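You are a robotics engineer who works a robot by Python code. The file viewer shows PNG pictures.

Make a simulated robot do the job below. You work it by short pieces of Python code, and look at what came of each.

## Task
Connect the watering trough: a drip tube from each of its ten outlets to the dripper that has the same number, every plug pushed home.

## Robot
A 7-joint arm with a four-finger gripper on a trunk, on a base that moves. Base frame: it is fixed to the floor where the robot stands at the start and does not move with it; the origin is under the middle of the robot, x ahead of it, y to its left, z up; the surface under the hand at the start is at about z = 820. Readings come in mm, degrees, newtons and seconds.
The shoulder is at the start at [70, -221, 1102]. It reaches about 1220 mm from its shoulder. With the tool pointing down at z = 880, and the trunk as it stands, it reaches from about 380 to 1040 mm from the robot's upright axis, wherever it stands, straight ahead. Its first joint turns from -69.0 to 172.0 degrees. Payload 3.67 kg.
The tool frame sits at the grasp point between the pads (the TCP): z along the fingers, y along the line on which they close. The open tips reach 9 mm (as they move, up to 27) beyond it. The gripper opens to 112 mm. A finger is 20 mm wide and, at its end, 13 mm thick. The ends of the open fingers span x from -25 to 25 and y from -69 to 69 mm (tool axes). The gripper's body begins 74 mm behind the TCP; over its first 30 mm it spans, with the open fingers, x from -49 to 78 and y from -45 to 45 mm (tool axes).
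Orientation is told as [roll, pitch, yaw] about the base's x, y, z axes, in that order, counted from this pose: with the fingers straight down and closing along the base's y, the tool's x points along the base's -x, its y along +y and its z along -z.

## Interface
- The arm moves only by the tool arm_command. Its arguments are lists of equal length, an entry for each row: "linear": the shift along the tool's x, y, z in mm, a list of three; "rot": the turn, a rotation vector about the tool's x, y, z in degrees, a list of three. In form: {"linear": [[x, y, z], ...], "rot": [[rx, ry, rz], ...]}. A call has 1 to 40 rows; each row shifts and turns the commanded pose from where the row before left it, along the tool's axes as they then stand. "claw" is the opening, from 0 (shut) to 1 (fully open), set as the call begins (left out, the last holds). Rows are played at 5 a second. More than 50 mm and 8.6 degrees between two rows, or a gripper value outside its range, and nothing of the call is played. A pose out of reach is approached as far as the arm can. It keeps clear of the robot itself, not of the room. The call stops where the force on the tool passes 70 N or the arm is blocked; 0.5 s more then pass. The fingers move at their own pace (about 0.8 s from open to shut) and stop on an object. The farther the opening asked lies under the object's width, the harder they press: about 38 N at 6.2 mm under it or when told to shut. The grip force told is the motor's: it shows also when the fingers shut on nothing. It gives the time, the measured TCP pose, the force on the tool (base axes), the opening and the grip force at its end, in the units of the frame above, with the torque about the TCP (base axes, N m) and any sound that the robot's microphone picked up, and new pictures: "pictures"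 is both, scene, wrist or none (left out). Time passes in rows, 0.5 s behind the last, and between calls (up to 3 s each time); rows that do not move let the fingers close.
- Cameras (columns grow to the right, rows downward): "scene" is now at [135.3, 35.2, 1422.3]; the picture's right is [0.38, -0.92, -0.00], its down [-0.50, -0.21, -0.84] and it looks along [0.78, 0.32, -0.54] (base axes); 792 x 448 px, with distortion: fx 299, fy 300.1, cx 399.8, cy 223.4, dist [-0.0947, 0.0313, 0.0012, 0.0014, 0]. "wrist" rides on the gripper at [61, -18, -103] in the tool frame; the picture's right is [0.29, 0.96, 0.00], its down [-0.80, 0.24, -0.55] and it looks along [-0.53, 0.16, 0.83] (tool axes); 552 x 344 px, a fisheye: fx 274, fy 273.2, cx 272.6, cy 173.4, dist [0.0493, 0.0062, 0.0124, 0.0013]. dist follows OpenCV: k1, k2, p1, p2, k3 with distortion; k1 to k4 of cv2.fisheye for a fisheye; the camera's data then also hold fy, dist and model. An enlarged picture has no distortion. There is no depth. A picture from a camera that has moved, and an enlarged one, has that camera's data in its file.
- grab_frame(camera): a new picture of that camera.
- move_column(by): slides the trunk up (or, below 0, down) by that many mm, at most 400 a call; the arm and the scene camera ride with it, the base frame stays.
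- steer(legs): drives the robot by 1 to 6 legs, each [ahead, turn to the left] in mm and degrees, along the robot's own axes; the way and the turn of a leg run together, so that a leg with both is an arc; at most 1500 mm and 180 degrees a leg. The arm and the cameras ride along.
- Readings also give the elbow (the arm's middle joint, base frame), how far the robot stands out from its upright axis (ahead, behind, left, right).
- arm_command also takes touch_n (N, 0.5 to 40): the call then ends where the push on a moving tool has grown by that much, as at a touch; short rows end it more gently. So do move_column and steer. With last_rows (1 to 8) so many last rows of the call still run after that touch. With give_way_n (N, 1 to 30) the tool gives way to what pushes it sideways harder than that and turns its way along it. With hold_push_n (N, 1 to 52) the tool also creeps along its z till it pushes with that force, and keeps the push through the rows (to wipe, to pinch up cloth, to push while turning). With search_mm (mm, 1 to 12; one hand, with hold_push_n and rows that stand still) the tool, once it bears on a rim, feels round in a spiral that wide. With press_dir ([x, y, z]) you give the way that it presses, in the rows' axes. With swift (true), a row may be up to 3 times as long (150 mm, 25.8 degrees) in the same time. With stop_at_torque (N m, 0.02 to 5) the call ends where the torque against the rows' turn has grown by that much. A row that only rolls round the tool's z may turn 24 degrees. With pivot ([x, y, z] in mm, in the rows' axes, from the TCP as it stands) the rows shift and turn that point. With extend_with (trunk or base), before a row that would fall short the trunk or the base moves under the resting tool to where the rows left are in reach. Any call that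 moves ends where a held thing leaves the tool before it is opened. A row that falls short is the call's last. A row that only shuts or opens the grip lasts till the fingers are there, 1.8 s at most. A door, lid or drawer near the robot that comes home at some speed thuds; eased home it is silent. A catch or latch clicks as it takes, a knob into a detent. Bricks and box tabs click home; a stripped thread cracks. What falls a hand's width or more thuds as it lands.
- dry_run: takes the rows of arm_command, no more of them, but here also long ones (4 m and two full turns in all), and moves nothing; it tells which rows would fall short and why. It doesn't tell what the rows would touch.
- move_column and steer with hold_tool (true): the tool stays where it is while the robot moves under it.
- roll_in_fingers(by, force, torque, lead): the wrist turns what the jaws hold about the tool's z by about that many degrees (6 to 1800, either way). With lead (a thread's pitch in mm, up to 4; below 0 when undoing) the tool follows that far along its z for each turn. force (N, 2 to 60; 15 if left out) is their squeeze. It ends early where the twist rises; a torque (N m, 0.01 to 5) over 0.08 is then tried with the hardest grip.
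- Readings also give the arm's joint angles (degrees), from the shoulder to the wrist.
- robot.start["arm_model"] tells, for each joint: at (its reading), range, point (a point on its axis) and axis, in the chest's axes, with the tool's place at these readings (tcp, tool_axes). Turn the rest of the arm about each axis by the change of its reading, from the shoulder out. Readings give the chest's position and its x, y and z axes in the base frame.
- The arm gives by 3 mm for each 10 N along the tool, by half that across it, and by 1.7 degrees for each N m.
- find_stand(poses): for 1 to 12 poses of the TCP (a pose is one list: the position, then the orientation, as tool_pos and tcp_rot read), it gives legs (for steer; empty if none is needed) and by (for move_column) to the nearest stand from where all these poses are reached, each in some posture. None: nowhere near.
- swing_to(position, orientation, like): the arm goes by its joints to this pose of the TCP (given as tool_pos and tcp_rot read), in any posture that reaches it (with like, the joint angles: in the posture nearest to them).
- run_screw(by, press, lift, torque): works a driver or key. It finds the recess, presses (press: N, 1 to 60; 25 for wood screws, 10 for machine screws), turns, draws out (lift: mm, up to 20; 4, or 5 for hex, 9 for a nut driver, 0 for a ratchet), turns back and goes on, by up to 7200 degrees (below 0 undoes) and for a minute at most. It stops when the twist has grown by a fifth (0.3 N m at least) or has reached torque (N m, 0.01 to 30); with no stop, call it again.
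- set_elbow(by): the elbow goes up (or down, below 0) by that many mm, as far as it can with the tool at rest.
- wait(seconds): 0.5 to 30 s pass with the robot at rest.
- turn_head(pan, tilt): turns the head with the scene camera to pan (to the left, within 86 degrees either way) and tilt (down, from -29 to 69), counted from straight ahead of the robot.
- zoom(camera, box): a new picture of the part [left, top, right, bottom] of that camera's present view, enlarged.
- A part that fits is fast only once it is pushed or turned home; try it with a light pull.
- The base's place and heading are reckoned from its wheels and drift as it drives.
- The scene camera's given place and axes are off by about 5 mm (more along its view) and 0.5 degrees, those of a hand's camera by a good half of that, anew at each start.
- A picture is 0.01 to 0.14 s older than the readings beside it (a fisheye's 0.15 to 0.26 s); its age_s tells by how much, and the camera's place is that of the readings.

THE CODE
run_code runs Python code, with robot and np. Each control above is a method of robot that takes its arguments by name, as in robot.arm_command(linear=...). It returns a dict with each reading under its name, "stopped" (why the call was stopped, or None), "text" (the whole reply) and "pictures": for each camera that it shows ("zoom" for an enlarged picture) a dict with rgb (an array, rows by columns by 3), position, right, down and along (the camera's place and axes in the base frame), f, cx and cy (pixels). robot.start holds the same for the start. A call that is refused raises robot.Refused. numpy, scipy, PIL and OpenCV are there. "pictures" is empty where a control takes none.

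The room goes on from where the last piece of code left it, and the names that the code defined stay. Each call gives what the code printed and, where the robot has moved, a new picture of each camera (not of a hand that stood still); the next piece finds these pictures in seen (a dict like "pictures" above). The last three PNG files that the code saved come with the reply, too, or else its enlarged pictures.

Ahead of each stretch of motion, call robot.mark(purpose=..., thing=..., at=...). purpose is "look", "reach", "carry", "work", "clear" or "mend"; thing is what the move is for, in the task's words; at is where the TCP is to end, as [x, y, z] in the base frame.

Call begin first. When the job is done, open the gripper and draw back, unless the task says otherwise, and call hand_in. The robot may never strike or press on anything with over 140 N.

Request:
begin()

```text
The code runs in /workdir/runs/start0.
t: 0.0
tool_pos: [631.6, -72.4, 1188.7]
tcp_rot: [0.0, 0.0, 0.0]
ft_force: [0.7, -0.3, -0.7]
ft_torque: [0.01, 0.0, 0.01]
grip_width: 112.0
gripper_force: 0.1
joint angles: [168.0, -0.5, 16.7, 106.5, -3.3, -61.9, 18.0]
elbow: [211.5, -207.0, 1605.3]
trunk travel left (down, up): [-550.0, 290.0]
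robot x, y, heading: [-4.5, -1.1, -0.1]
stands out: [694.0, 280.0, 300.0, 300.0]
chest position: [0.8, -0.8, 1102.3]
chest axes: [[1.0, 0.0, -0.0001], [0.0, 1.0, 0.0002], [0.0001, -0.0002, 1.0]]
head pan, tilt: [22.6, 32.8]
at 0 s; pictures: scene, wrist
```

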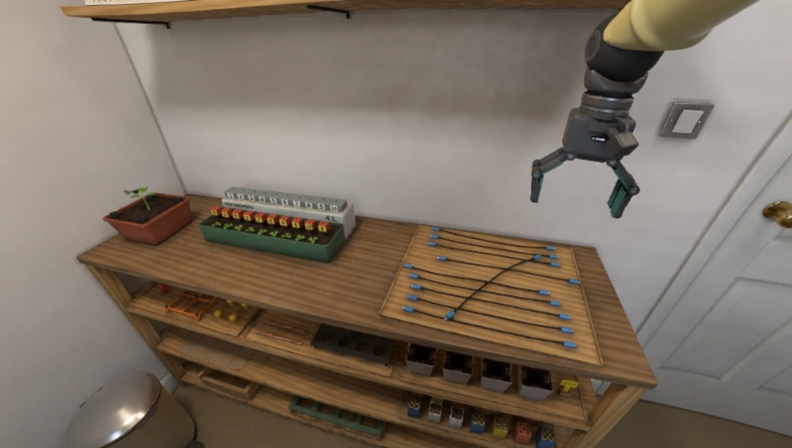

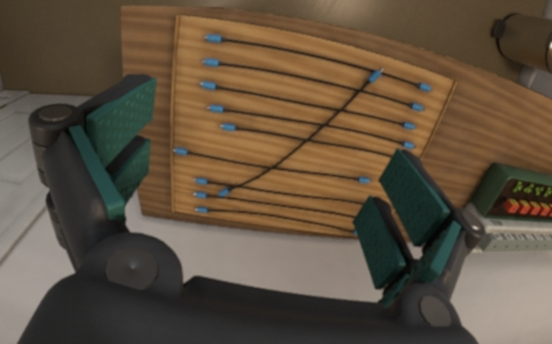

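```python
print(robot.start.keys())
for k,v in robot.start.items():
    if k!='pictures': print(k, v)
for k,p in robot.start['pictures'].items():
    print(k, {a:b for a,b in p.items() if a!='rgb'})
z1=robot.zoom(camera='scene', box=[190,165,370,275])
z2=robot.zoom(camera='scene', box=[370,210,620,375])
print(z1['text'])
print({a:b for a,b in z1['pictures']['zoom'].items() if a!='rgb'}, z1['pictures']['zoom']['rgb'].shape)
```

```text
dict_keys(['stopped', 'text', 't', 'tool_pos', 'tcp_rot', 'ft_force', 'ft_torque', 'grip_width', 'gripper_force', 'joint angles', 'elbow', 'trunk travel left (down, up)', 'robot x, y, heading', 'stands out', 'chest position', 'chest axes', 'head pan, tilt', 'pictures', 'arm_model'])
stopped None
text t: 0.0
tool_pos: [631.6, -72.4, 1188.7]
tcp_rot: [0.0, 0.0, 0.0]
ft_force: [0.7, -0.3, -0.7]
ft_torque: [0.01, 0.0, 0.01]
grip_width: 112.0
gripper_force: 0.1
joint angles: [168.0, -0.5, 16.7, 106.5, -3.3, -61.9, 18.0]
elbow: [211.5, -207.0, 1605.3]
trunk travel left (down, up): [-550.0, 290.0]
robot x, y, heading: [-4.5, -1.1, -0.1]
stands out: [694.0, 280.0, 300.0, 300.0]
chest position: [0.8, -0.8, 1102.3]
chest axes: [[1.0, 0.0, -0.0001], [0.0, 1.0, 0.0002], [0.0001, -0.0002, 1.0]]
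head pan, tilt: [22.6, 32.8]
t 0.0
tool_pos [631.6, -72.4, 1188.7]
tcp_rot [0.0, 0.0, 0.0]
ft_force [0.7, -0.3, -0.7]
ft_torque [0.01, 0.0, 0.01]
grip_width 112.0
gripper_force 0.1
joint angles [168.0, -0.5, 16.7, 106.5, -3.3, -61.9, 18.0]
elbow [211.5, -207.0, 1605.3]
trunk travel left (down, up) [-550.0, 290.0]
robot x, y, heading [-4.5, -1.1, -0.1]
stands out [694.0, 280.0, 300.0, 300.0]
chest position [0.8, -0.8, 1102.3]
chest axes [[1.0, 0.0, -0.0001], [0.0, 1.0, 0.0002], [0.0001, -0.0002, 1.0]]
head pan, tilt [22.6, 32.8]
arm_model {'at': [168.02, -0.54, 16.68, 106.5, -3.3, -61.9, 17.99], 'range': [[-66.0, 170.0], [-23.0, 147.0], [-147.0, 147.0], [2.0, 144.0], [-164.0, 164.0], [-115.0, 115.0], [-172.0, 172.0]], 'point': [[69.9, -135.9, 0.1], [69.9, -221.2, 0.1], [102.2, -219.7, 152.7], [211.9, -205.8, 501.4], [357.8, -160.6, 461.3], [631.7, -71.7, 307.6], [631.7, -71.7, 252.6]], 'axis': [[0.0, -1.0, 0.0002], [0.9783, 0.0, -0.2074], [0.2074, 0.0096, 0.9782], [-0.2826, 0.9579, 0.0505], [0.8391, 0.2724, -0.4709], [0.3089, -0.9511, 0.0003], [0.0002, -0.0002, -1.0]], 'slides': [False, False, False, False, False, False, False], 'tcp': [631.7, -71.8, 86.1], 'tool_axes': [[-1.0, 0.0, -0.0002], [0.0, 1.0, -0.0002], [0.0002, -0.0002, -1.0]]}
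scene {'position': array([ 135.3,   35.2, 1422.3]), 'right': array([ 3.847e-01, -9.230e-01, -3.000e-04]), 'down': array([-0.4996, -0.208 , -0.8409]), 'along': array([ 0.7762,  0.3237, -0.5411]), 'f': 299.0, 'cx': 399.8, 'cy': 223.4, 'fy': 300.1, 'dist': array([-0.0947,  0.0313,  0.0012,  0.0014,  0.    ]), 'model': 'radial', 'age_s': 0.138}
wrist {'position': array([ 570.3,  -90.5, 1289.7]), 'right': array([-2.877e-01,  9.577e-01, -6.000e-04]), 'down': array([0.7972, 0.2398, 0.5539]), 'along': array([ 0.5307,  0.1589, -0.8325]), 'f': 274.0, 'cx': 272.6, 'cy': 173.4, 'fy': 273.2, 'dist': array([0.0493, 0.0062, 0.0124, 0.0013]), 'model': 'fisheye', 'age_s': 0.203}
3.89 times; it has an f, cx and cy of its own
{'position': array([ 135.3,   35.2, 1422.3]), 'right': array([ 3.847e-01, -9.230e-01, -3.000e-04]), 'down': array([-0.4996, -0.208 , -0.8409]), 'along': array([ 0.7762,  0.3237, -0.5411]), 'f': 1162.5, 'cx': 882.5, 'cy': 238.3, 'age_s': 0.138} (447, 792, 3)
at 0 s; pictures: 002_zoom.png, 003_zoom.png
```

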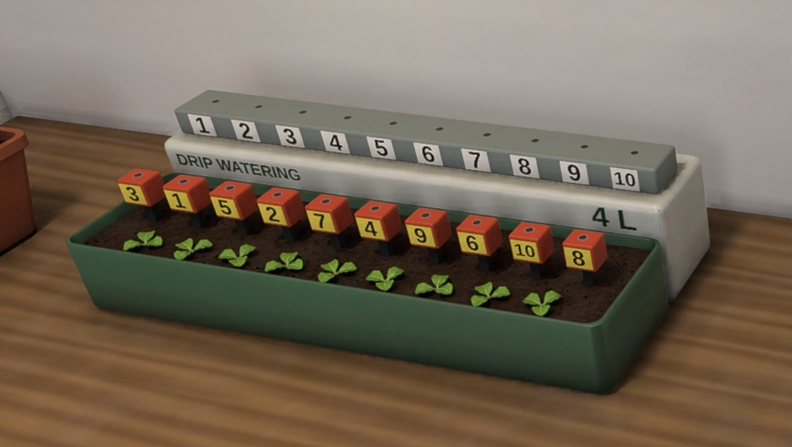

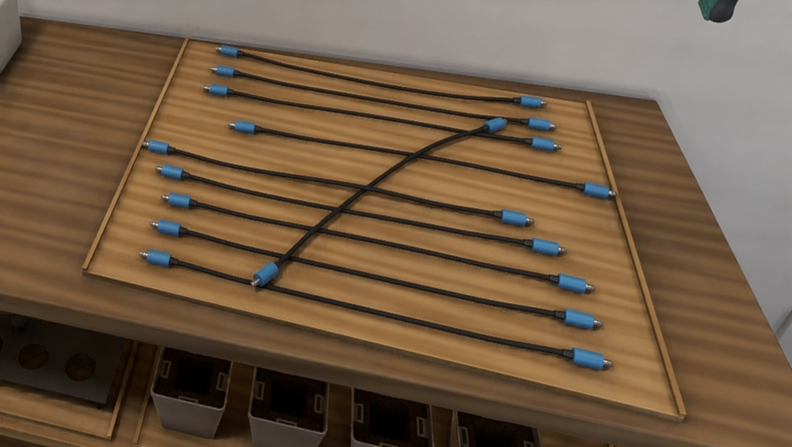

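```python
z1=robot.zoom(camera='scene', box=[385,255,485,330])
z2=robot.zoom(camera='scene', box=[270,180,365,250])
z3=robot.zoom(camera='wrist', box=[160,10,470,240])
import os; print(os.listdir('.'))
```

```text
['now.json', '.link', '.new', '.mark', '.shown', 'printed.txt', 'pics']
at 0 s; pictures: 004_zoom.png, 005_zoom.png, 006_zoom.png
```

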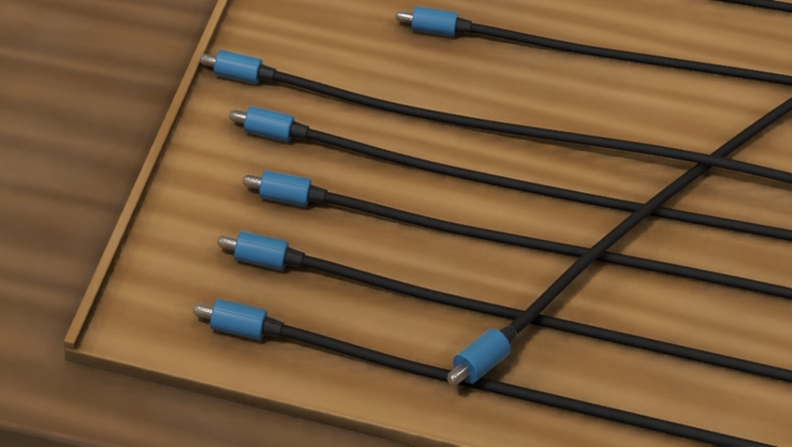

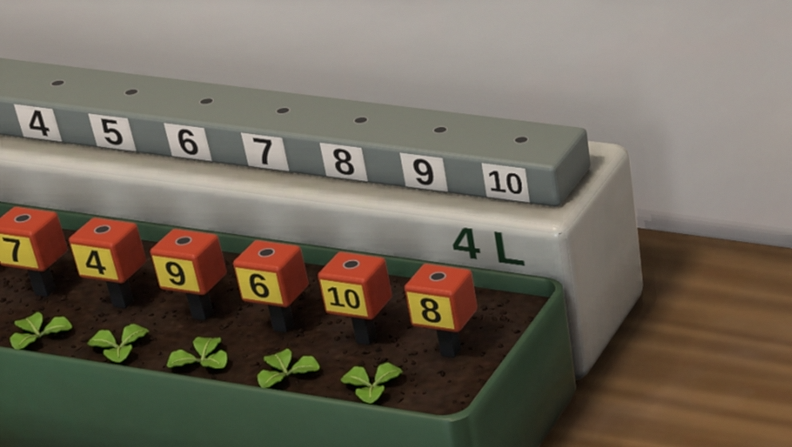

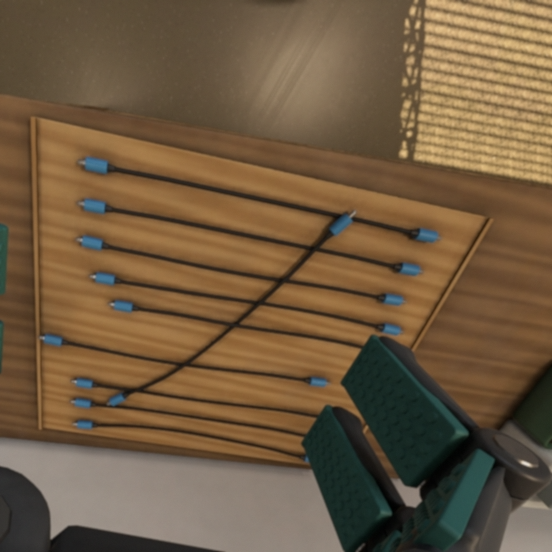

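```python
import cv2, json
from PIL import Image
from scipy.spatial.transform import Rotation as Rot
np.set_printoptions(precision=1, suppress=True, linewidth=160)
def ray(p,u,v):
    fx=p['f']; fy=p.get('fy',fx)
    K=np.array([[fx,0,p['cx']],[0,fy,p['cy']],[0,0,1.]])
    m=p.get('model')
    pt=np.array([[[u,v]]],float)
    if m=='fisheye': x,y=cv2.fisheye.undistortPoints(pt,K,np.array(p['dist'],float))[0,0]
    elif m=='radial': x,y=cv2.undistortPointsIter(pt,K,np.array(p['dist'],float),None,None,(3,100,1e-9))[0,0]
    else: x,y=(u-p['cx'])/fx,(v-p['cy'])/fy
    d=x*np.array(p['right'])+y*np.array(p['down'])+np.array(p['along'])
    return np.array(p['position'],float), d/np.linalg.norm(d)
def proj(p,X):
    X=np.atleast_2d(np.array(X,float))-p['position']
    C=np.stack([X@p['right'],X@p['down'],X@p['along']],1)
    fx=p['f']; fy=p.get('fy',fx)
    K=np.array([[fx,0,p['cx']],[0,fy,p['cy']],[0,0,1.]])
    m=p.get('model')
    if m=='fisheye': r=cv2.fisheye.projectPoints(C[None],np.zeros(3),np.zeros(3),K,np.array(p['dist'],float))[0][0]
    elif m=='radial': r=cv2.projectPoints(C,np.zeros(3),np.zeros(3),K,np.array(p['dist'],float))[0][:,0]
    else: r=np.stack([C[:,0]/C[:,2]*fx+p['cx'],C[:,1]/C[:,2]*fy+p['cy']],1)
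    return r
def onz(p,u,v,z):
    o,d=ray(p,u,v); return o+d*(z-o[2])/d[2]
def tri(rays):
    A=np.zeros((3,3));b=np.zeros(3)
    for o,d in rays:
        M=np.eye(3)-np.outer(d,d);A+=M;b+=M@o
    X=np.linalg.solve(A,b)
    return X,[round(float(np.linalg.norm((np.eye(3)-np.outer(d,d))@(X-o))),2) for o,d in rays]
def zoom(cam,box): return robot.zoom(camera=cam,box=[float(b) for b in box])['pictures']['zoom']
def blue(p,minA=20):
    hsv=cv2.cvtColor(np.ascontiguousarray(p['rgb']).astype(np.uint8),cv2.COLOR_RGB2HSV)
    m=((hsv[...,0]>95)&(hsv[...,0]<115)&(hsv[...,1]>90)&(hsv[...,2]>50)).astype(np.uint8)
    n,l,s,c=cv2.connectedComponentsWithStats(m)
    return [(c[i],s[i,4],l==i) for i in range(1,n) if s[i,4]>=minA]
ZS=zoom('scene',[370,210,620,375]); ZW=zoom('wrist',[160,10,470,240])
bs=blue(ZS,60); bw=blue(ZW,40)
for c,a,_ in bs:
    P=onz(ZS,*c,830)
    best=min(bw,key=lambda b:np.linalg.norm(onz(ZW,*b[0],830)-P))
    print(c,a,P,best[0],tri([ray(ZS,*c),ray(ZW,*best[0])]))
```

```text
[229.2  50.6] 135 [1001.1  256.4  830. ] [317.1 381.2] (array([782.6, 167.2, 947. ]), [45.21, 45.21])
[225.1  70.8] 132 [952.5 247.4 830. ] [317.1 381.2] (array([799.8, 180.3, 911.7]), [38.36, 38.36])
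[218.4  89.6] 150 [909.1 243.  830. ] [317.1 381.2] (array([818.4, 196.1, 873.8]), [32.42, 32.42])
[529.8 101.5] 177 [1035.7 -126.2  830. ] [ 84.6 423.9] (array([ 964. , -118.4,  875. ]), [5.25, 5.25])
[494.9 123.7] 185 [971.6 -86.6 830. ] [116.5 399.1] (array([911. , -83.2, 870.2]), [5.61, 5.61])
[538.4 123.6] 198 [ 992.1 -135.2  830. ] [ 84.6 423.9] (array([1006.4, -132.4,  823.2]), [5.86, 5.86])
[244.7 126.7] 170 [849.9 191.3 830. ] [317.1 381.2] (array([816. , 179.8, 852.1]), [6.53, 6.53])
[542.2 143.5] 216 [ 953.8 -138.4  830. ] [ 82.7 402.5] (array([ 968.5, -139.1,  820.4]), [2.48, 2.48])
[157.8 146.5] 179 [776.  274.7 830. ] [390.6 329. ] (array([717.6, 239.9, 864.9]), [21.22, 21.22])
[171.8 171.6] 202 [742.4 245.  830. ] [390.6 329. ] (array([714.9, 232. , 851. ]), [6.05, 6.05])
[595.9 189.9] 268 [ 892.5 -190.4  830. ] [ 52.8 339.4] (array([ 838.5, -178.1,  871.7]), [3.63, 3.63])
[178.8 200. ] 224 [704.  222.7 830. ] [390.6 329. ] (array([712.7, 230.2, 830.3]), [8.84, 8.84])
[513.  217.4] 276 [ 814.2 -107.4  830. ] [123.2 305.6] (array([ 773.5, -103.4,  864. ]), [4.51, 4.51])
[168.5 227.4] 244 [663.1 219.1 830. ] [392.4 299. ] (array([683.6, 228. , 810.1]), [3.0, 3.0])
[544.5 246.5] 309 [ 783.7 -136.6  830. ] [105.2 278.1] (array([ 745.7, -130.6,  863.7]), [3.89, 3.89])
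[158.4 257.7] 269 [622.1 214.3 830. ] [409.  268.7] (array([641.4, 223.6, 810.4]), [3.77, 3.77])
[266.5 273. ] 290 [644.6 111.3 830. ] [339.8 223.9] (array([617.4, 102.5, 856.8]), [6.02, 6.02])
[571.4 283.1] 353 [ 744.2 -159.   830. ] [ 92.1 242.4] (array([ 710.1, -151.8,  862.6]), [3.49, 3.49])
[578.5 318.8] 389 [ 702.6 -162.7  830. ] [ 92.1 242.4] (array([ 727.1, -167.4,  805.3]), [3.66, 3.66])
[587.5 358.4] 443 [ 661.  -167.4  830. ] [ 94.7 205.7] (array([ 684.1, -171.8,  804.8]), [4.21, 4.21])
at 0 s; pictures: 007_zoom.png, 008_zoom.png
```

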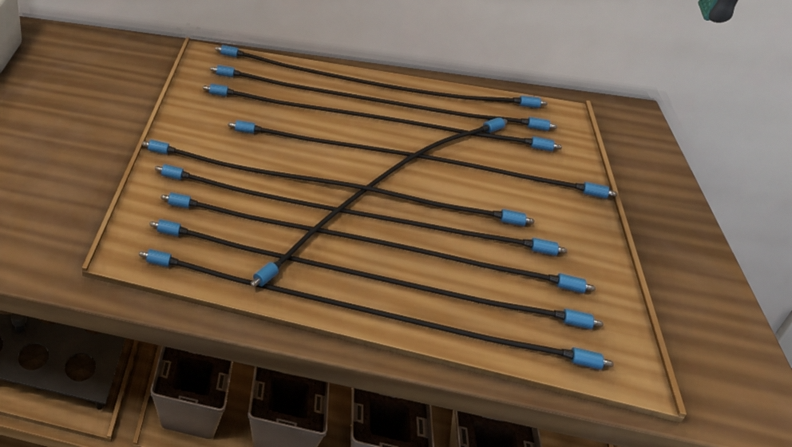

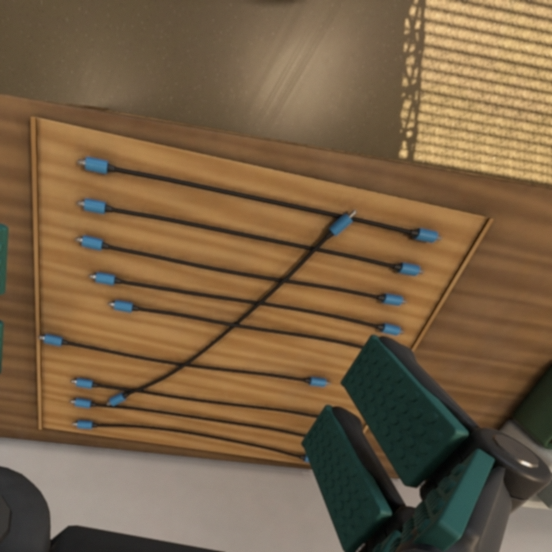

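```python
def near(bl,u,v): return min(bl,key=lambda b:np.hypot(b[0][0]-u,b[0][1]-v))[0]
pairs=[((587,358),(95,165)),((578,319),(94,205)),((571,283),(92,242)),((544,246),(105,278)),((513,217),(123,305)),((596,190),(52,339)),((542,143),(84,382)),((538,123),(82,402)),((530,101),(84,424)),((495,123),(116,399)),
((158,257),(426,235)),((168,227),(409,268)),((178,200),(392,299)),((171,171),(390,329)),((244,126),(317,381)),((266,273),(340,224))]
for a,b in pairs:
    print(a,tri([ray(ZS,*near(bs,*a)),ray(ZW,*near(bw,*b))]))
for a,b in [((84,270),(490,218)),((683,417),(34,117)),((588,101),(40,428))]:
    print('corner',tri([ray(ZS,*a),ray(ZW,*b)]))
ZT=zoom('scene',[190,165,370,275])
W2=zoom('wrist',[440,140,552,270])
W3=zoom('wrist',[20,50,220,250])
```

```text
(587, 358) (array([ 634.8, -160.6,  859.1]), [3.07, 3.07])
(578, 319) (array([ 672.5, -155.6,  860.9]), [3.24, 3.24])
(571, 283) (array([ 710.1, -151.8,  862.6]), [3.49, 3.49])
(544, 246) (array([ 745.7, -130.6,  863.7]), [3.89, 3.89])
(513, 217) (array([ 773.5, -103.4,  864. ]), [4.51, 4.51])
(596, 190) (array([ 838.5, -178.1,  871.7]), [3.63, 3.63])
(542, 143) (array([ 893.8, -130.6,  871.8]), [4.8, 4.8])
(538, 123) (array([ 926.9, -127.1,  873.2]), [4.9, 4.9])
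(530, 101) (array([ 964. , -118.4,  875. ]), [5.25, 5.25])
(495, 123) (array([911. , -83.2, 870.2]), [5.61, 5.61])
(158, 257) (array([600.9, 203. , 850.5]), [5.53, 5.53])
(168, 227) (array([639.6, 207.3, 850.9]), [5.76, 5.76])
(178, 200) (array([678.3, 210.5, 851. ]), [5.97, 5.97])
(171, 171) (array([714.9, 232. , 851. ]), [6.05, 6.05])
(244, 126) (array([816. , 179.8, 852.1]), [6.53, 6.53])
(266, 273) (array([617.4, 102.5, 856.8]), [6.02, 6.02])
corner (array([565.3, 264. , 843.7]), [5.87, 5.87])
corner (array([ 612.5, -226. ,  853. ]), [1.83, 1.83])
corner (array([ 982.3, -177.9,  881.6]), [4.34, 4.34])
at 0 s; pictures: 009_zoom.png, 010_zoom.png, 011_zoom.png
```

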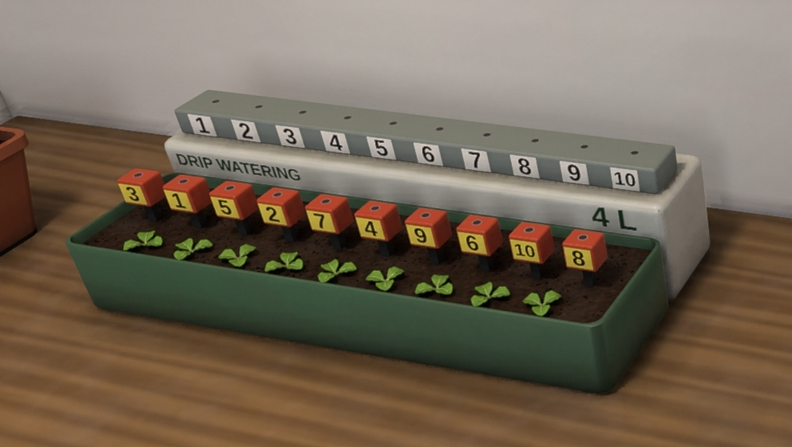

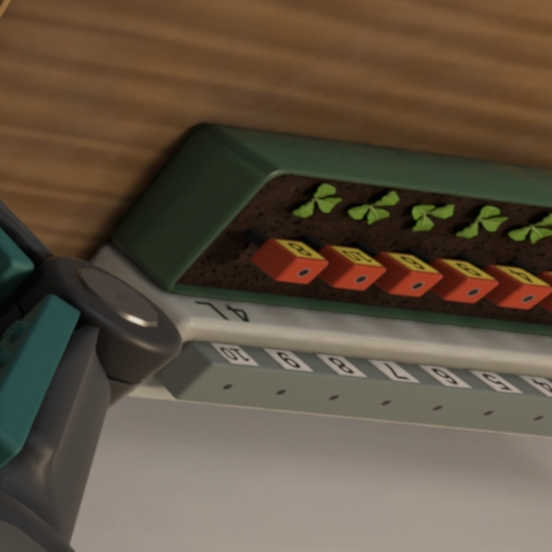

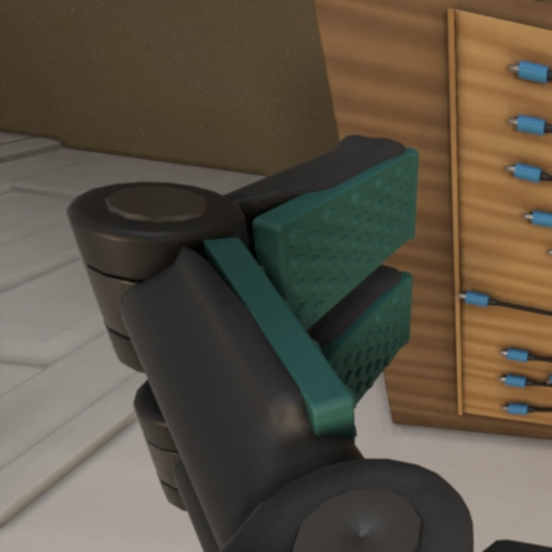

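```python
S0=robot.start['pictures']['scene']; W0=robot.start['pictures']['wrist']
for n,uv in dict(fl=(77,258),fr=(657,384),br=(596,247),bl=(188,193)).items(): print(n,onz(S0,*uv,820),onz(S0,*uv,840))
for n,uv in dict(tr_fr=(607,393),tr_fl=(100,308),tr_br=(668,308),tank_br=(710,252)).items(): print(n,onz(ZT,*uv,820),onz(ZT,*uv,840))
outs=[(215,101),(258,106),(302,112),(347,117),(393,123),(440,129),(487,134),(535,140),(584,146),(634,153)]
drs=[(141,175),(187,181),(233,187),(280,193),(328,200),(377,207),(427,214),(478,221),(530,228),(584,235)]
for a,b in zip(outs[::-1],[(228,387),(281,392),(334,397),(386,402),(437,408),(488,413),(538,418)]): print('out',tri([ray(ZT,*a),ray(W2,*b)]))
for a,b in zip(drs[::-1],[(303,272),(361,280),(418,286),(474,292),(528,298)]): print('dr',tri([ray(ZT,*a),ray(W2,*b)]))
G=zoom('scene',[510,70,670,230])
G2=zoom('wrist',[330,130,510,310])
```

```text
fl [ 383.7 1322.4  820. ] [ 375.4 1279.7  840. ]
fr [ 633.4 -343.3  820. ] [ 616.8 -330.7  840. ]
br [1120.9 -281.5  820. ] [1088.2 -271.   840. ]
bl [ 861.4 1413.2  820. ] [ 837.3 1367.4  840. ]
tr_fr [705.9 510.  820. ] [686.9 494.3 840. ]
tr_fl [631.6 985.  820. ] [615.2 953.5 840. ]
tr_br [822.9 525.6 820. ] [800.1 509.3 840. ]
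tank_br [915.  536.1 820. ] [889.1 519.5 840. ]
out (array([837.1, 549.9, 955.7]), [5.63, 5.63])
out (array([830.2, 594.3, 956. ]), [6.04, 6.04])
out (array([822.7, 638.3, 956.4]), [6.02, 6.02])
out (array([815.6, 682.3, 956.6]), [6.04, 6.04])
out (array([809.3, 727.3, 956.2]), [5.36, 5.36])
out (array([802.4, 772.3, 956.3]), [5.45, 5.45])
out (array([795.6, 817.4, 956.3]), [5.58, 5.58])
dr (array([736.1, 531.2, 938.1]), [6.64, 6.64])
dr (array([729.8, 576.9, 937.8]), [5.93, 5.93])
dr (array([722.2, 620.4, 938.3]), [5.79, 5.79])
dr (array([714.8, 663.9, 938.7]), [5.71, 5.71])
dr (array([708. , 707.9, 938.6]), [5.77, 5.77])
at 0 s; pictures: 012_zoom.png, 013_zoom.png
```

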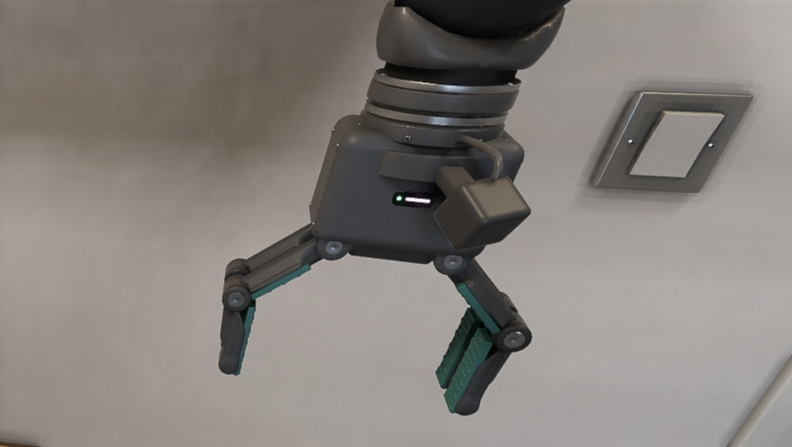

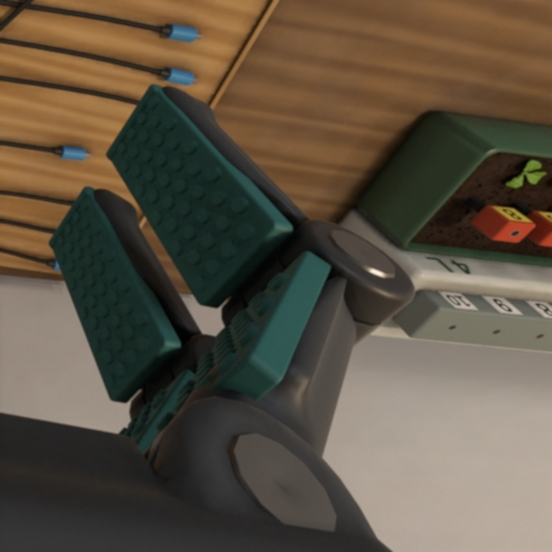

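```python
R0=np.diag([-1.,1,-1])
def Rof(rpy): return Rot.from_euler('xyz',rpy,degrees=True).as_matrix()@R0
def rpyof(R): return Rot.from_matrix(R@R0.T).as_euler('xyz',degrees=True)
st=robot.start
Rt=Rof(st['tcp_rot']); Pt=np.array(st['tool_pos'])
def toolray(p,u,v,P=Pt,R=Rt):
    o,d=ray(p,u,v); return R.T@(o-P),R.T@d
print('cam in tool',Rt.T@(W0['position']-Pt))
for uv in [(153,86),(107,154),(200,305),(292,228),(85,188),(50,243),(113,402),(178,345)]:
    o,d=toolray(G2,*uv); print(uv,o+d*(56-o[1])/d[1])
for uv in [(417,151),(415,238),(308,330),(268,226),(411,273),(409,341)]:
    o,d=toolray(W3,*uv); print(uv,o+d*(-56-o[1])/d[1])
GA=zoom('scene',[585,160,665,225]); GB=zoom('scene',[510,140,590,210])
for s,Z in((-1,GA),(1,GB)):
    print(proj(Z,[Pt+Rt@np.array([x,s*56,z]) for x in (25,5,-5,-25) for z in (9,-28)]))
```

```text
cam in tool [  61.3  -18.1 -101. ]
(153, 86) [22.5 56.   7.8]
(107, 154) [ 2.9 56.   8.6]
(200, 305) [  3.8  56.  -37.2]
(292, 228) [ 24.6  56.  -39.7]
(85, 188) [-8.  56.   8.6]
(50, 243) [-27.5  56.    8.5]
(113, 402) [-25.7  56.  -37.6]
(178, 345) [ -4.5  56.  -39.3]
(417, 151) [ 24.9 -56.    3.9]
(415, 238) [  5.1 -56.    4.9]
(308, 330) [  7.4 -56.  -37. ]
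(268, 226) [ 27. -56. -43.]
(411, 273) [ -3.1 -56.    3.3]
(409, 341) [-23.1 -56.    3.8]
[[314.8 448.6]
 [383.3 306.9]
 [298.3 406.1]
 [363.6 267.4]
 [290.4 385.9]
 [354.2 248.7]
 [275.4 347.4]
 [336.4 213.2]]
[[321.9 451.2]
 [359.7 324.3]
 [322.9 416.8]
 [359.6 292.6]
 [323.5 400.5]
 [359.5 277.6]
 [324.4 369.2]
 [359.4 248.8]]
at 0 s; pictures: 014_zoom.png, 015_zoom.png
```

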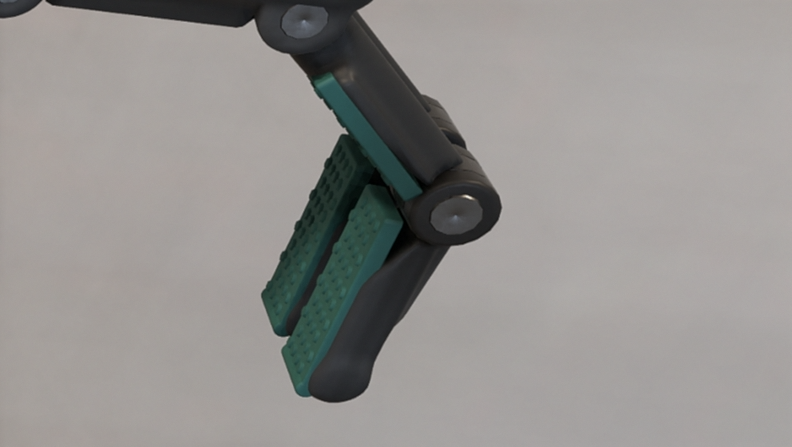

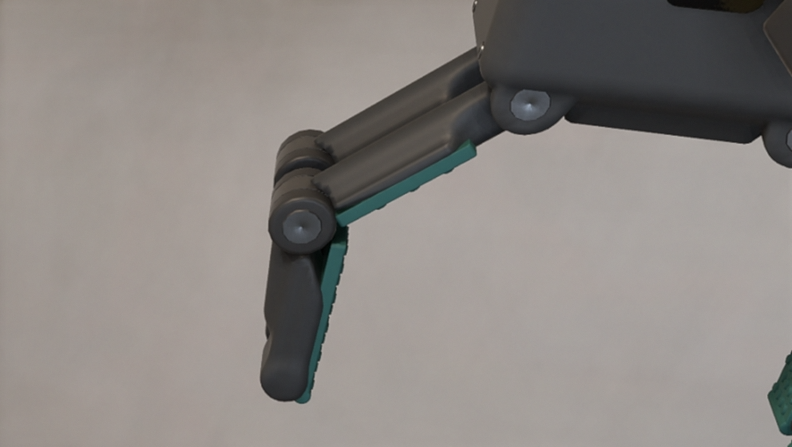

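```python
robot.mark(purpose='look',thing='floor at the left, on the way to the watering trough',at=[631.6,-72.4,1188.7])
r=robot.turn_head(pan=62,tilt=45)
S1=r['pictures']['scene']; print({a:b for a,b in S1.items() if a!='rgb'})
ZT1=zoom('scene',[460,80,700,260])
```

```text
{'position': array([  89.5,   73.7, 1403.3]), 'right': array([ 0.9, -0.5, -0. ]), 'down': array([-0.3, -0.6, -0.7]), 'along': array([ 0.3,  0.6, -0.7]), 'f': 299.0, 'cx': 399.8, 'cy': 223.4, 'fy': 300.1, 'dist': array([-0.1,  0. ,  0. ,  0. ,  0. ]), 'model': 'radial', 'age_s': 0.137}
at 1 s; pictures: scene, wrist, 017_zoom.png
```

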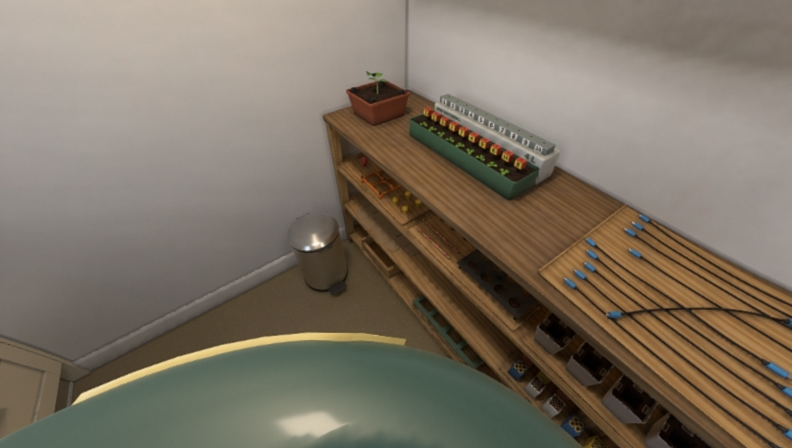

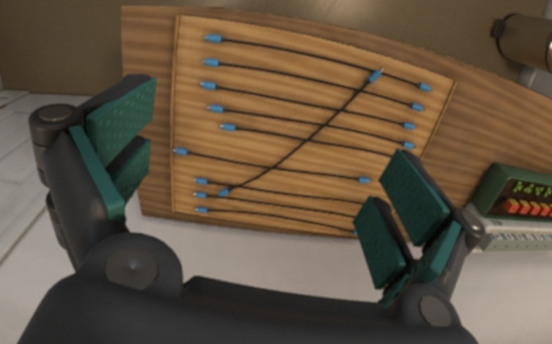

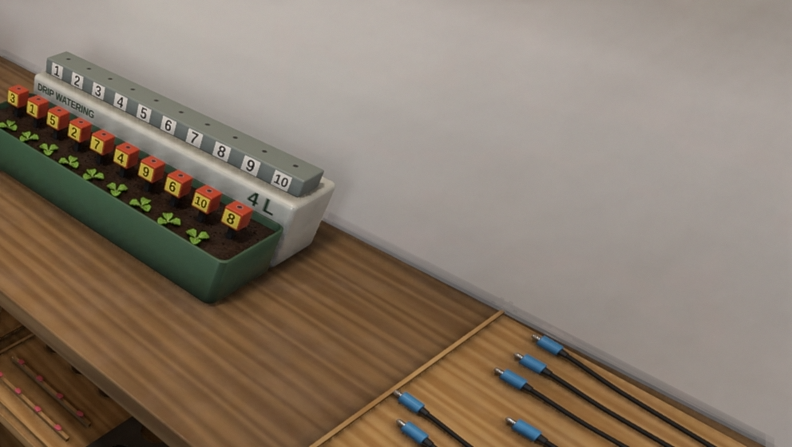

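```python
for n,uv in dict(bin_front=(322,291),pedal=(339,293),wall1=(296,265),wall2=(85,370),cab=(70,380),leg=(349,238)).items(): print(n,onz(S1,*uv,0))
print('cab top',onz(S1,55,352,800),onz(S1,55,352,400))
ZT1=zoom('scene',[400,85,570,205])
ZP1=zoom('scene',[530,195,690,330])
```

```text
bin_front [ 126.6 1050.6    0. ]
pedal [205.5 995.7   0. ]
wall1 [  43.5 1292.7    0. ]
wall2 [-1014.9  1153.      0. ]
cab [-1064.1  1132.5     0. ]
leg [ 400.2 1345.9    0. ]
cab top [-449.   611.8  800. ] [-806.   968.6  400. ]
at 1 s; pictures: 019_zoom.png, 020_zoom.png
```

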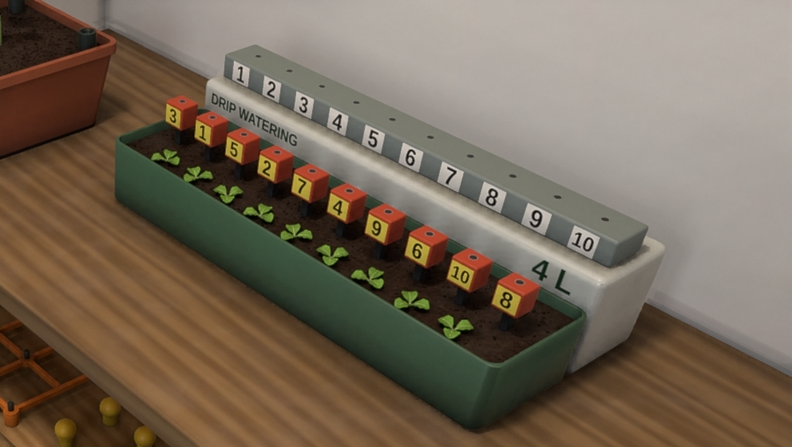

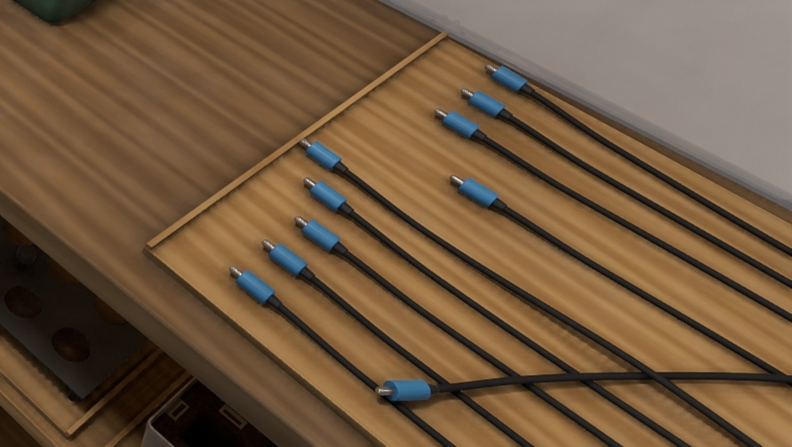

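```python
from scipy.optimize import least_squares
def hole(p,u,v,r=7):
    g=p['rgb'].astype(float)[...,0]
    for _ in range(3):
        x0,y0=int(round(u))-r,int(round(v))-r
        w=g[y0:y0+2*r+1,x0:x0+2*r+1]
        bg=np.median(w); lo=w.min()
        m=np.clip((bg-w)/(bg-lo)-0.35,0,1)
        n,l=cv2.connectedComponents((m>0).astype(np.uint8))
        yy,xx=np.mgrid[y0:y0+2*r+1,x0:x0+2*r+1]
        k=min(range(1,n),key=lambda i:np.hypot(xx[l==i].mean()-u,yy[l==i].mean()-v))
        m=m*(l==k)
        u,v=(m*xx).sum()/m.sum(),(m*yy).sum()/m.sum()
    return np.array([u,v])
def corr(p,c):
    M=np.stack([p['right'],p['down'],p['along']],1)
    U_,_,V_=np.linalg.svd(M); M=U_@V_
    M2=M@Rot.from_rotvec(np.radians(c[:3])).as_matrix()
    q=dict(p); q['right'],q['down'],q['along']=M2.T; q['position']=np.array(p['position'])+M@c[3:6]
    return q
obs=[]  # cam, pic, key, uv
for i,uv in enumerate(outs): obs.append(('s',ZT,('o',i),hole(ZT,*uv,6)))
for i,uv in enumerate(drs): obs.append(('s',ZT,('d',i),hole(ZT,*uv,5)))
for i,uv in enumerate([(258,56),(289,70),(322,86),(356,102),(392,119),(430,137),(470,156),(513,176),(557,196),(605,219)]): obs.append(('s',ZT1,('o',i),hole(ZT1,*uv,6)))
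for i,uv in enumerate([(183,101),(213,117),(244,133),(277,151),(311,170),(348,189),(387,210),(428,232),(472,256),(519,281)]): obs.append(('s',ZT1,('d',i),hole(ZT1,*uv,5)))
for i,uv in enumerate([(228,387),(281,392),(334,397),(386,402),(437,408),(488,413),(538,418)]): obs.append(('w',W2,('o',9-i),hole(W2,*uv,7)))
for i,uv in enumerate([(303,272),(361,280),(418,286),(474,292),(528,298)]): obs.append(('w',W2,('d',9-i),hole(W2,*uv,6)))
for i,(a,b) in enumerate(pairs):
    obs.append(('s',ZS,('p',i),near(bs,*a))); obs.append(('w',ZW,('p',i),near(bw,*b)))
b1=blue(ZP1,100)
for i,uv in zip((10,11,12,13,14,15),[(255,287),(287,260),(320,235),(329,196),(478,193),(406,390)]): obs.append(('s',ZP1,('p',i),near(b1,*uv)))
for o in obs[:52:4]: print(o[2],o[3])
def socket_pts(s): # ox,oy,oz, dx,dy,dz, ang, pitch  (index 9 = right end)
    v=np.array([-np.sin(np.radians(s[6])),np.cos(np.radians(s[6])),0])
    return np.array([s[0:3]+v*s[7]*(9-i) for i in range(10)]),np.array([s[3:6]+v*s[7]*(9-i) for i in range(10)])
P0=np.array([onz(ZS,*near(bs,*a),835) for a,b in pairs])
padobs=[('w',G2,(25,56,9),(153,86)),('w',G2,(5,56,9),(107,154)),('w',G2,(-5,56,9),(85,188)),('w',G2,(-25,56,9),(50,243)),
('w',W3,(25,-56,9),(417,149)),('w',W3,(5,-56,9),(416,239)),('w',W3,(-5,-56,9),(412,272)),('w',W3,(-25,-56,9),(410,343)),
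('s',GA,(25,-56,9),(297,396)),('s',GA,(5,-56,9),(281,355)),('s',GA,(-5,-56,9),(274,335)),('s',GA,(-25,-56,9),(261,297)),('s',GB,(25,56,9),(309,403))]
def res(x):
    C={'s':x[:6],'w':x[6:12]}; O,D=socket_pts(x[12:20]); zp=x[20]; P=x[21:].reshape(-1,3)
    r=[]
    for c,p,k,uv in obs:
        X={'o':O,'d':D,'p':P}[k[0]][k[1]]
        r+=list((proj(corr(p,C[c]),X)[0]-uv)/(0.7 if k[0]!='p' else 1.2))
    for c,p,t,uv in padobs:
        r+=list((proj(corr(p,C[c]),Pt+Rt@np.array(t,float))[0]-uv)/(10 if c=='w' else 4))
    r+=[(P[i,2]-zp)/0.3 for i in range(16) if i not in (9,15)]
    r+=list(x[:3]/0.5)+list(x[3:6]/np.array([4,4,7]))+list(x[6:9]/0.3)+list(x[9:12]/2.5)
    return np.array(r)
x0=np.r_[np.zeros(12),840,550,950,740,535,930,8.5,45,835,P0.ravel()]
sol=least_squares(res,x0); x=sol.x
np.set_printoptions(precision=2)
print(np.sqrt(np.mean(sol.fun**2)),'scene',x[:6],'wrist',x[6:12],'sock',x[12:20],'zp',x[20])
print(np.sqrt(np.diag(np.linalg.inv(sol.jac.T@sol.jac)))[:21])
print(x[21:].reshape(-1,3)); print(sol.fun[2*len(obs):2*len(obs)+26])
CS,CW=x[:6].copy(),x[6:12].copy(); sock=x[12:20].copy()
```

```text
('o', 0) [215.2 101. ]
('o', 4) [392.8 122.8]
('o', 8) [584.  146.2]
('d', 2) [229.5 187.5]
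('d', 6) [425.  214.8]
('o', 0) [257.8  55.7]
('o', 4) [391.9 118.9]
('o', 8) [557.2 196.7]
('d', 2) [243.5 133.9]
('d', 6) [387.8 211.2]
('o', 9) [227.1 386.4]
('o', 5) [437.1 407.6]
('d', 8) [360.6 278.8]
0.27217610280336135 scene [-0.38 -0.52  0.02  4.27  9.36 -8.88] wrist [-0.09  0.11 -0.24  1.2  -1.49  0.45] sock [835.65 559.65 944.09 733.87 543.58 923.99   8.97  46.22] zp 834.3134471215114
[0.09 0.09 0.04 1.11 0.84 0.54 0.15 0.1  0.1  0.66 0.84 1.08 2.66 1.77 1.59 2.33 1.73 1.62 0.12 0.18 1.76]
[[ 637.3  -166.85  834.3 ]
 [ 677.58 -161.88  834.31]
 [ 717.98 -157.93  834.31]
 [ 756.04 -135.65  834.31]
 [ 785.35 -106.95  834.32]
 [ 861.43 -187.28  834.32]
 [ 920.33 -136.09  834.31]
 [ 957.35 -132.48  834.31]
 [ 999.17 -123.27  834.31]
 [ 934.83  -85.09  836.08]
 [ 597.45  206.86  834.31]
 [ 637.3   211.83  834.32]
 [ 677.12  215.22  834.32]
 [ 714.34  237.49  834.32]
 [ 819.03  185.33  834.31]
 [ 615.55  105.03  839.47]]
[-0.14 -0.53 -0.18 -0.16 -0.03 -0.39 -0.19 -0.22  0.22 -0.01 -0.1  -0.32  0.12  0.14  0.01 -0.34 -0.45 -0.33 -0.12 -0.25 -0.12 -0.09 -0.2   0.2   0.39  0.41]
at 1 s; pictures: none, as the robot has not moved
```

```python
ang=np.radians(sock[6]); U=np.array([np.cos(ang),np.sin(ang),0]); V=np.array([-np.sin(ang),np.cos(ang),0]); Zv=np.array([0,0,1.])
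def uvz(X): X=np.array(X); return np.stack([X@U,X@V,X[...,2]],-1)
def onpl(p,u,v,n,c):
    o,d=ray(p,u,v); return o+d*(c-o@n)/(d@n)
cZT,cZT1,cZP1,cZS,cW2,cS0,cS1=corr(ZT,CS),corr(ZT1,CS),corr(ZP1,CS),corr(ZS,CS),corr(W2,CW),corr(S0,CS),corr(S1,CS)
print('wall',uvz(onz(cZP1,480,42,820)),uvz(onz(cZP1,790,203,820)),uvz(onz(cZT1,780,366,820)),uvz(onz(cZS,655,101,820)))
print('front',uvz(onz(cZP1,20,200,820)),uvz(onz(cS0,657,384,820)),uvz(onz(cS0,77,258,820)))
print('trough fr bottom',uvz(onz(cZT,607,393,820)),uvz(onz(cZT1,472,429,820)),uvz(onz(cW2,200,124,820)))
print('rim fr',tri([ray(cZT,597,325),ray(cZT1,494,366),ray(cW2,275,170)]), uvz(tri([ray(cZT,597,325),ray(cZT1,494,366),ray(cW2,275,170)])[0]))
print('manifold top',[uvz(onz(cZT,*q,944)) for q in [(656,167),(676,146),(177,109),(208,90)]])
print('dripper top',[uvz(onz(cZT,*q,924)) for q in [(563,240),(595,245),(607,232),(576,228)]])
print('tray',[uvz(onz(cZP1,*q,828)) for q in [(146,250),(447,36)]])
for c,a,m in b1: print('plug',uvz(onz(cZP1,*c,834.3)))
print('pot',[uvz(onz(cS1,*q,820)) for q in [(374,124),(404,113)]])
ZA=zoom('scene',[555,255,615,300]); cZA=corr(ZA,CS)
ZB=zoom('scene',[395,285,455,325]); cZB=corr(ZB,CS)
im=Image.fromarray(ZA['rgb'].astype(np.uint8)); print(im.size,ZA['f'])
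```

```text
wall [1045.09  135.01  820.  ] [1039.16  -94.92  820.  ] [1037.99  281.63  820.  ] [1026.67 -436.57  820.  ]
front [561.51 267.59 820.  ] [ 553.89 -433.78  820.  ] [ 558.46 1240.07  820.  ]
trough fr bottom [751.07 389.17 820.  ] [752.8 390.6 820. ] [750.81 389.7  820.  ]
rim fr (array([679.97, 499.51, 888.1 ]), [0.77, 1.04, 0.81]) [749.52 387.41 888.1 ]
manifold top [array([893.82, 394.5 , 944.  ]), array([931.51, 392.42, 944.  ]), array([890.9 , 861.02, 944.  ]), array([931.06, 861.65, 944.  ])]
dripper top [array([802.02, 435.26, 924.  ]), array([801.39, 407.81, 924.  ]), array([820.72, 406.86, 924.  ]), array([820.33, 433.33, 924.  ])]
tray [array([592.98, 177.46, 828.  ]), array([1016.74,  155.62,  828.  ])]
plug [991.83  96.48 834.3 ]
plug [944.27  94.7  834.3 ]
plug [902.19  96.77 834.3 ]
plug [779.3  146.76 834.3 ]
plug [838.07  55.36 834.3 ]
plug [742.66 123.1  834.3 ]
plug [702.49 106.81 834.3 ]
plug [662.58 109.76 834.3 ]
plug [622.34 111.   834.3 ]
plug [629.57   7.47 834.3 ]
pot [array([ 691.88, 1034.88,  820.  ]), array([ 852.07, 1040.75,  820.  ])]
(792, 447) 2812.1
at 1 s; pictures: 021_zoom.png, 022_zoom.png
```

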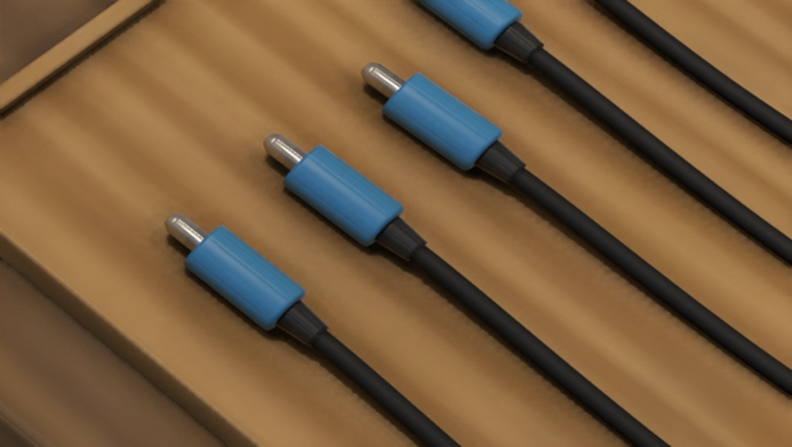

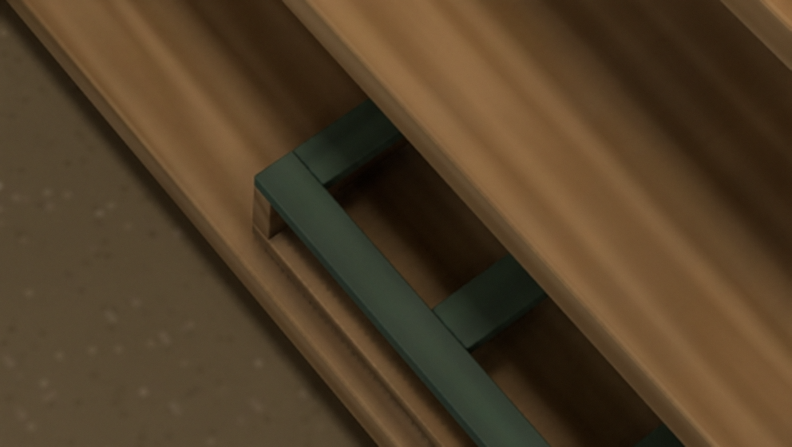

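```python
from skimage import measure as _m
```

```text
Traceback (most recent call last):
  File "code11", line 2, in <module>
    from skimage import measure as _m
ModuleNotFoundError: No module named 'skimage'
at 1 s; pictures: none, as the robot has not moved
```

```python
def bluemask(p,up=1):
    a=p['rgb'].astype(np.float32)
    if up>1: a=cv2.resize(a,None,fx=up,fy=up,interpolation=cv2.INTER_CUBIC)
    a=cv2.GaussianBlur(a,(0,0),0.7*up)
    R_,G_,B_=a[...,0],a[...,1],a[...,2]
    return ((B_-R_)>0.18*(B_+R_)+4)&(B_>G_*1.04)
def contour_at(p,u,v,up=2):
    m=bluemask(p,up).astype(np.uint8)
    n,l,s,c=cv2.connectedComponentsWithStats(m)
    ks=[i for i in range(1,n) if s[i,4]>30*up*up]
    k=min(ks,key=lambda i:np.hypot((c[i][0]+.5)/up-.5-u,(c[i][1]+.5)/up-.5-v))
    cs,_=cv2.findContours((l==k).astype(np.uint8),cv2.RETR_EXTERNAL,cv2.CHAIN_APPROX_NONE)
    return (max(cs,key=len)[:,0].astype(float)+.5)/up-.5
def basis(a):
    a=a/np.linalg.norm(a); t=np.array([0,0,1.]) if abs(a[2])<0.9 else np.array([1.,0,0])
    e=np.cross(a,t); e/=np.linalg.norm(e); return a,e,np.cross(a,e)
TH=np.linspace(0,2*np.pi,48,endpoint=False)
def cylpts(c,a,L,r,r2=None):
    a,e,f=basis(a); ring=np.cos(TH)[:,None]*e+np.sin(TH)[:,None]*f
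    return np.vstack([c+a*L/2+r*ring,c-a*L/2+(r if r2 is None else r2)*ring])
DIRS=np.stack([np.cos(np.linspace(0,2*np.pi,72,endpoint=False)),np.sin(np.linspace(0,2*np.pi,72,endpoint=False))],1)
def support(pts): return (pts@DIRS.T).max(0)
def axd(az,el): return np.array([np.cos(np.radians(el))*np.cos(np.radians(az)),np.cos(np.radians(el))*np.sin(np.radians(az)),np.sin(np.radians(el))])
for uv in [(245,280),(343,195),(443,120)]:
    ct=contour_at(ZA,*uv); sp=support(ct); c0=onz(cZA,*uv,834.3)
    f=lambda x: support(proj(cZA,cylpts(np.array([x[0],x[1],834.3]),axd(x[2],0),x[3],x[4])))-sp
    s=least_squares(f,[c0[0],c0[1],99,22,7]); print(s.x,np.std(s.fun))
    c=np.array([s.x[0],s.x[1],834.3]); a=axd(s.x[2],0)
    print([ (k,proj(cZA,c+a*k)[0].round()) for k in (-24,-22,-20,20,22,24,26)])
print(np.linalg.norm(onz(cZA,177,246,834.3)-onz(cZA,197,230,834.3)),np.linalg.norm(onz(cZA,355,388,831)-onz(cZA,370,372,831)))
```

```text
[597.71 206.72  95.97  21.27   5.7 ] 0.5335889255439772
[(-24, array([337., 350.])), (-22, array([329., 344.])), (-20, array([322., 337.])), (20, array([168., 216.])), (22, array([161., 210.])), (24, array([154., 205.])), (26, array([146., 199.]))]
[637.68 211.68  95.87  21.25   5.74] 0.4992036599498042
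[(-24, array([436., 264.])), (-22, array([428., 258.])), (-20, array([420., 252.])), (20, array([267., 137.])), (22, array([260., 131.])), (24, array([253., 126.])), (26, array([245., 120.]))]
[677.55 215.19  96.66  21.33   5.72] 0.49997360954241554
[(-24, array([536., 187.])), (-22, array([528., 181.])), (-20, array([520., 175.])), (20, array([366.,  66.])), (22, array([358.,  60.])), (24, array([351.,  55.])), (26, array([343.,  50.]))]
7.884411868366601 6.6803915075561795
at 1 s; pictures: none, as the robot has not moved
```

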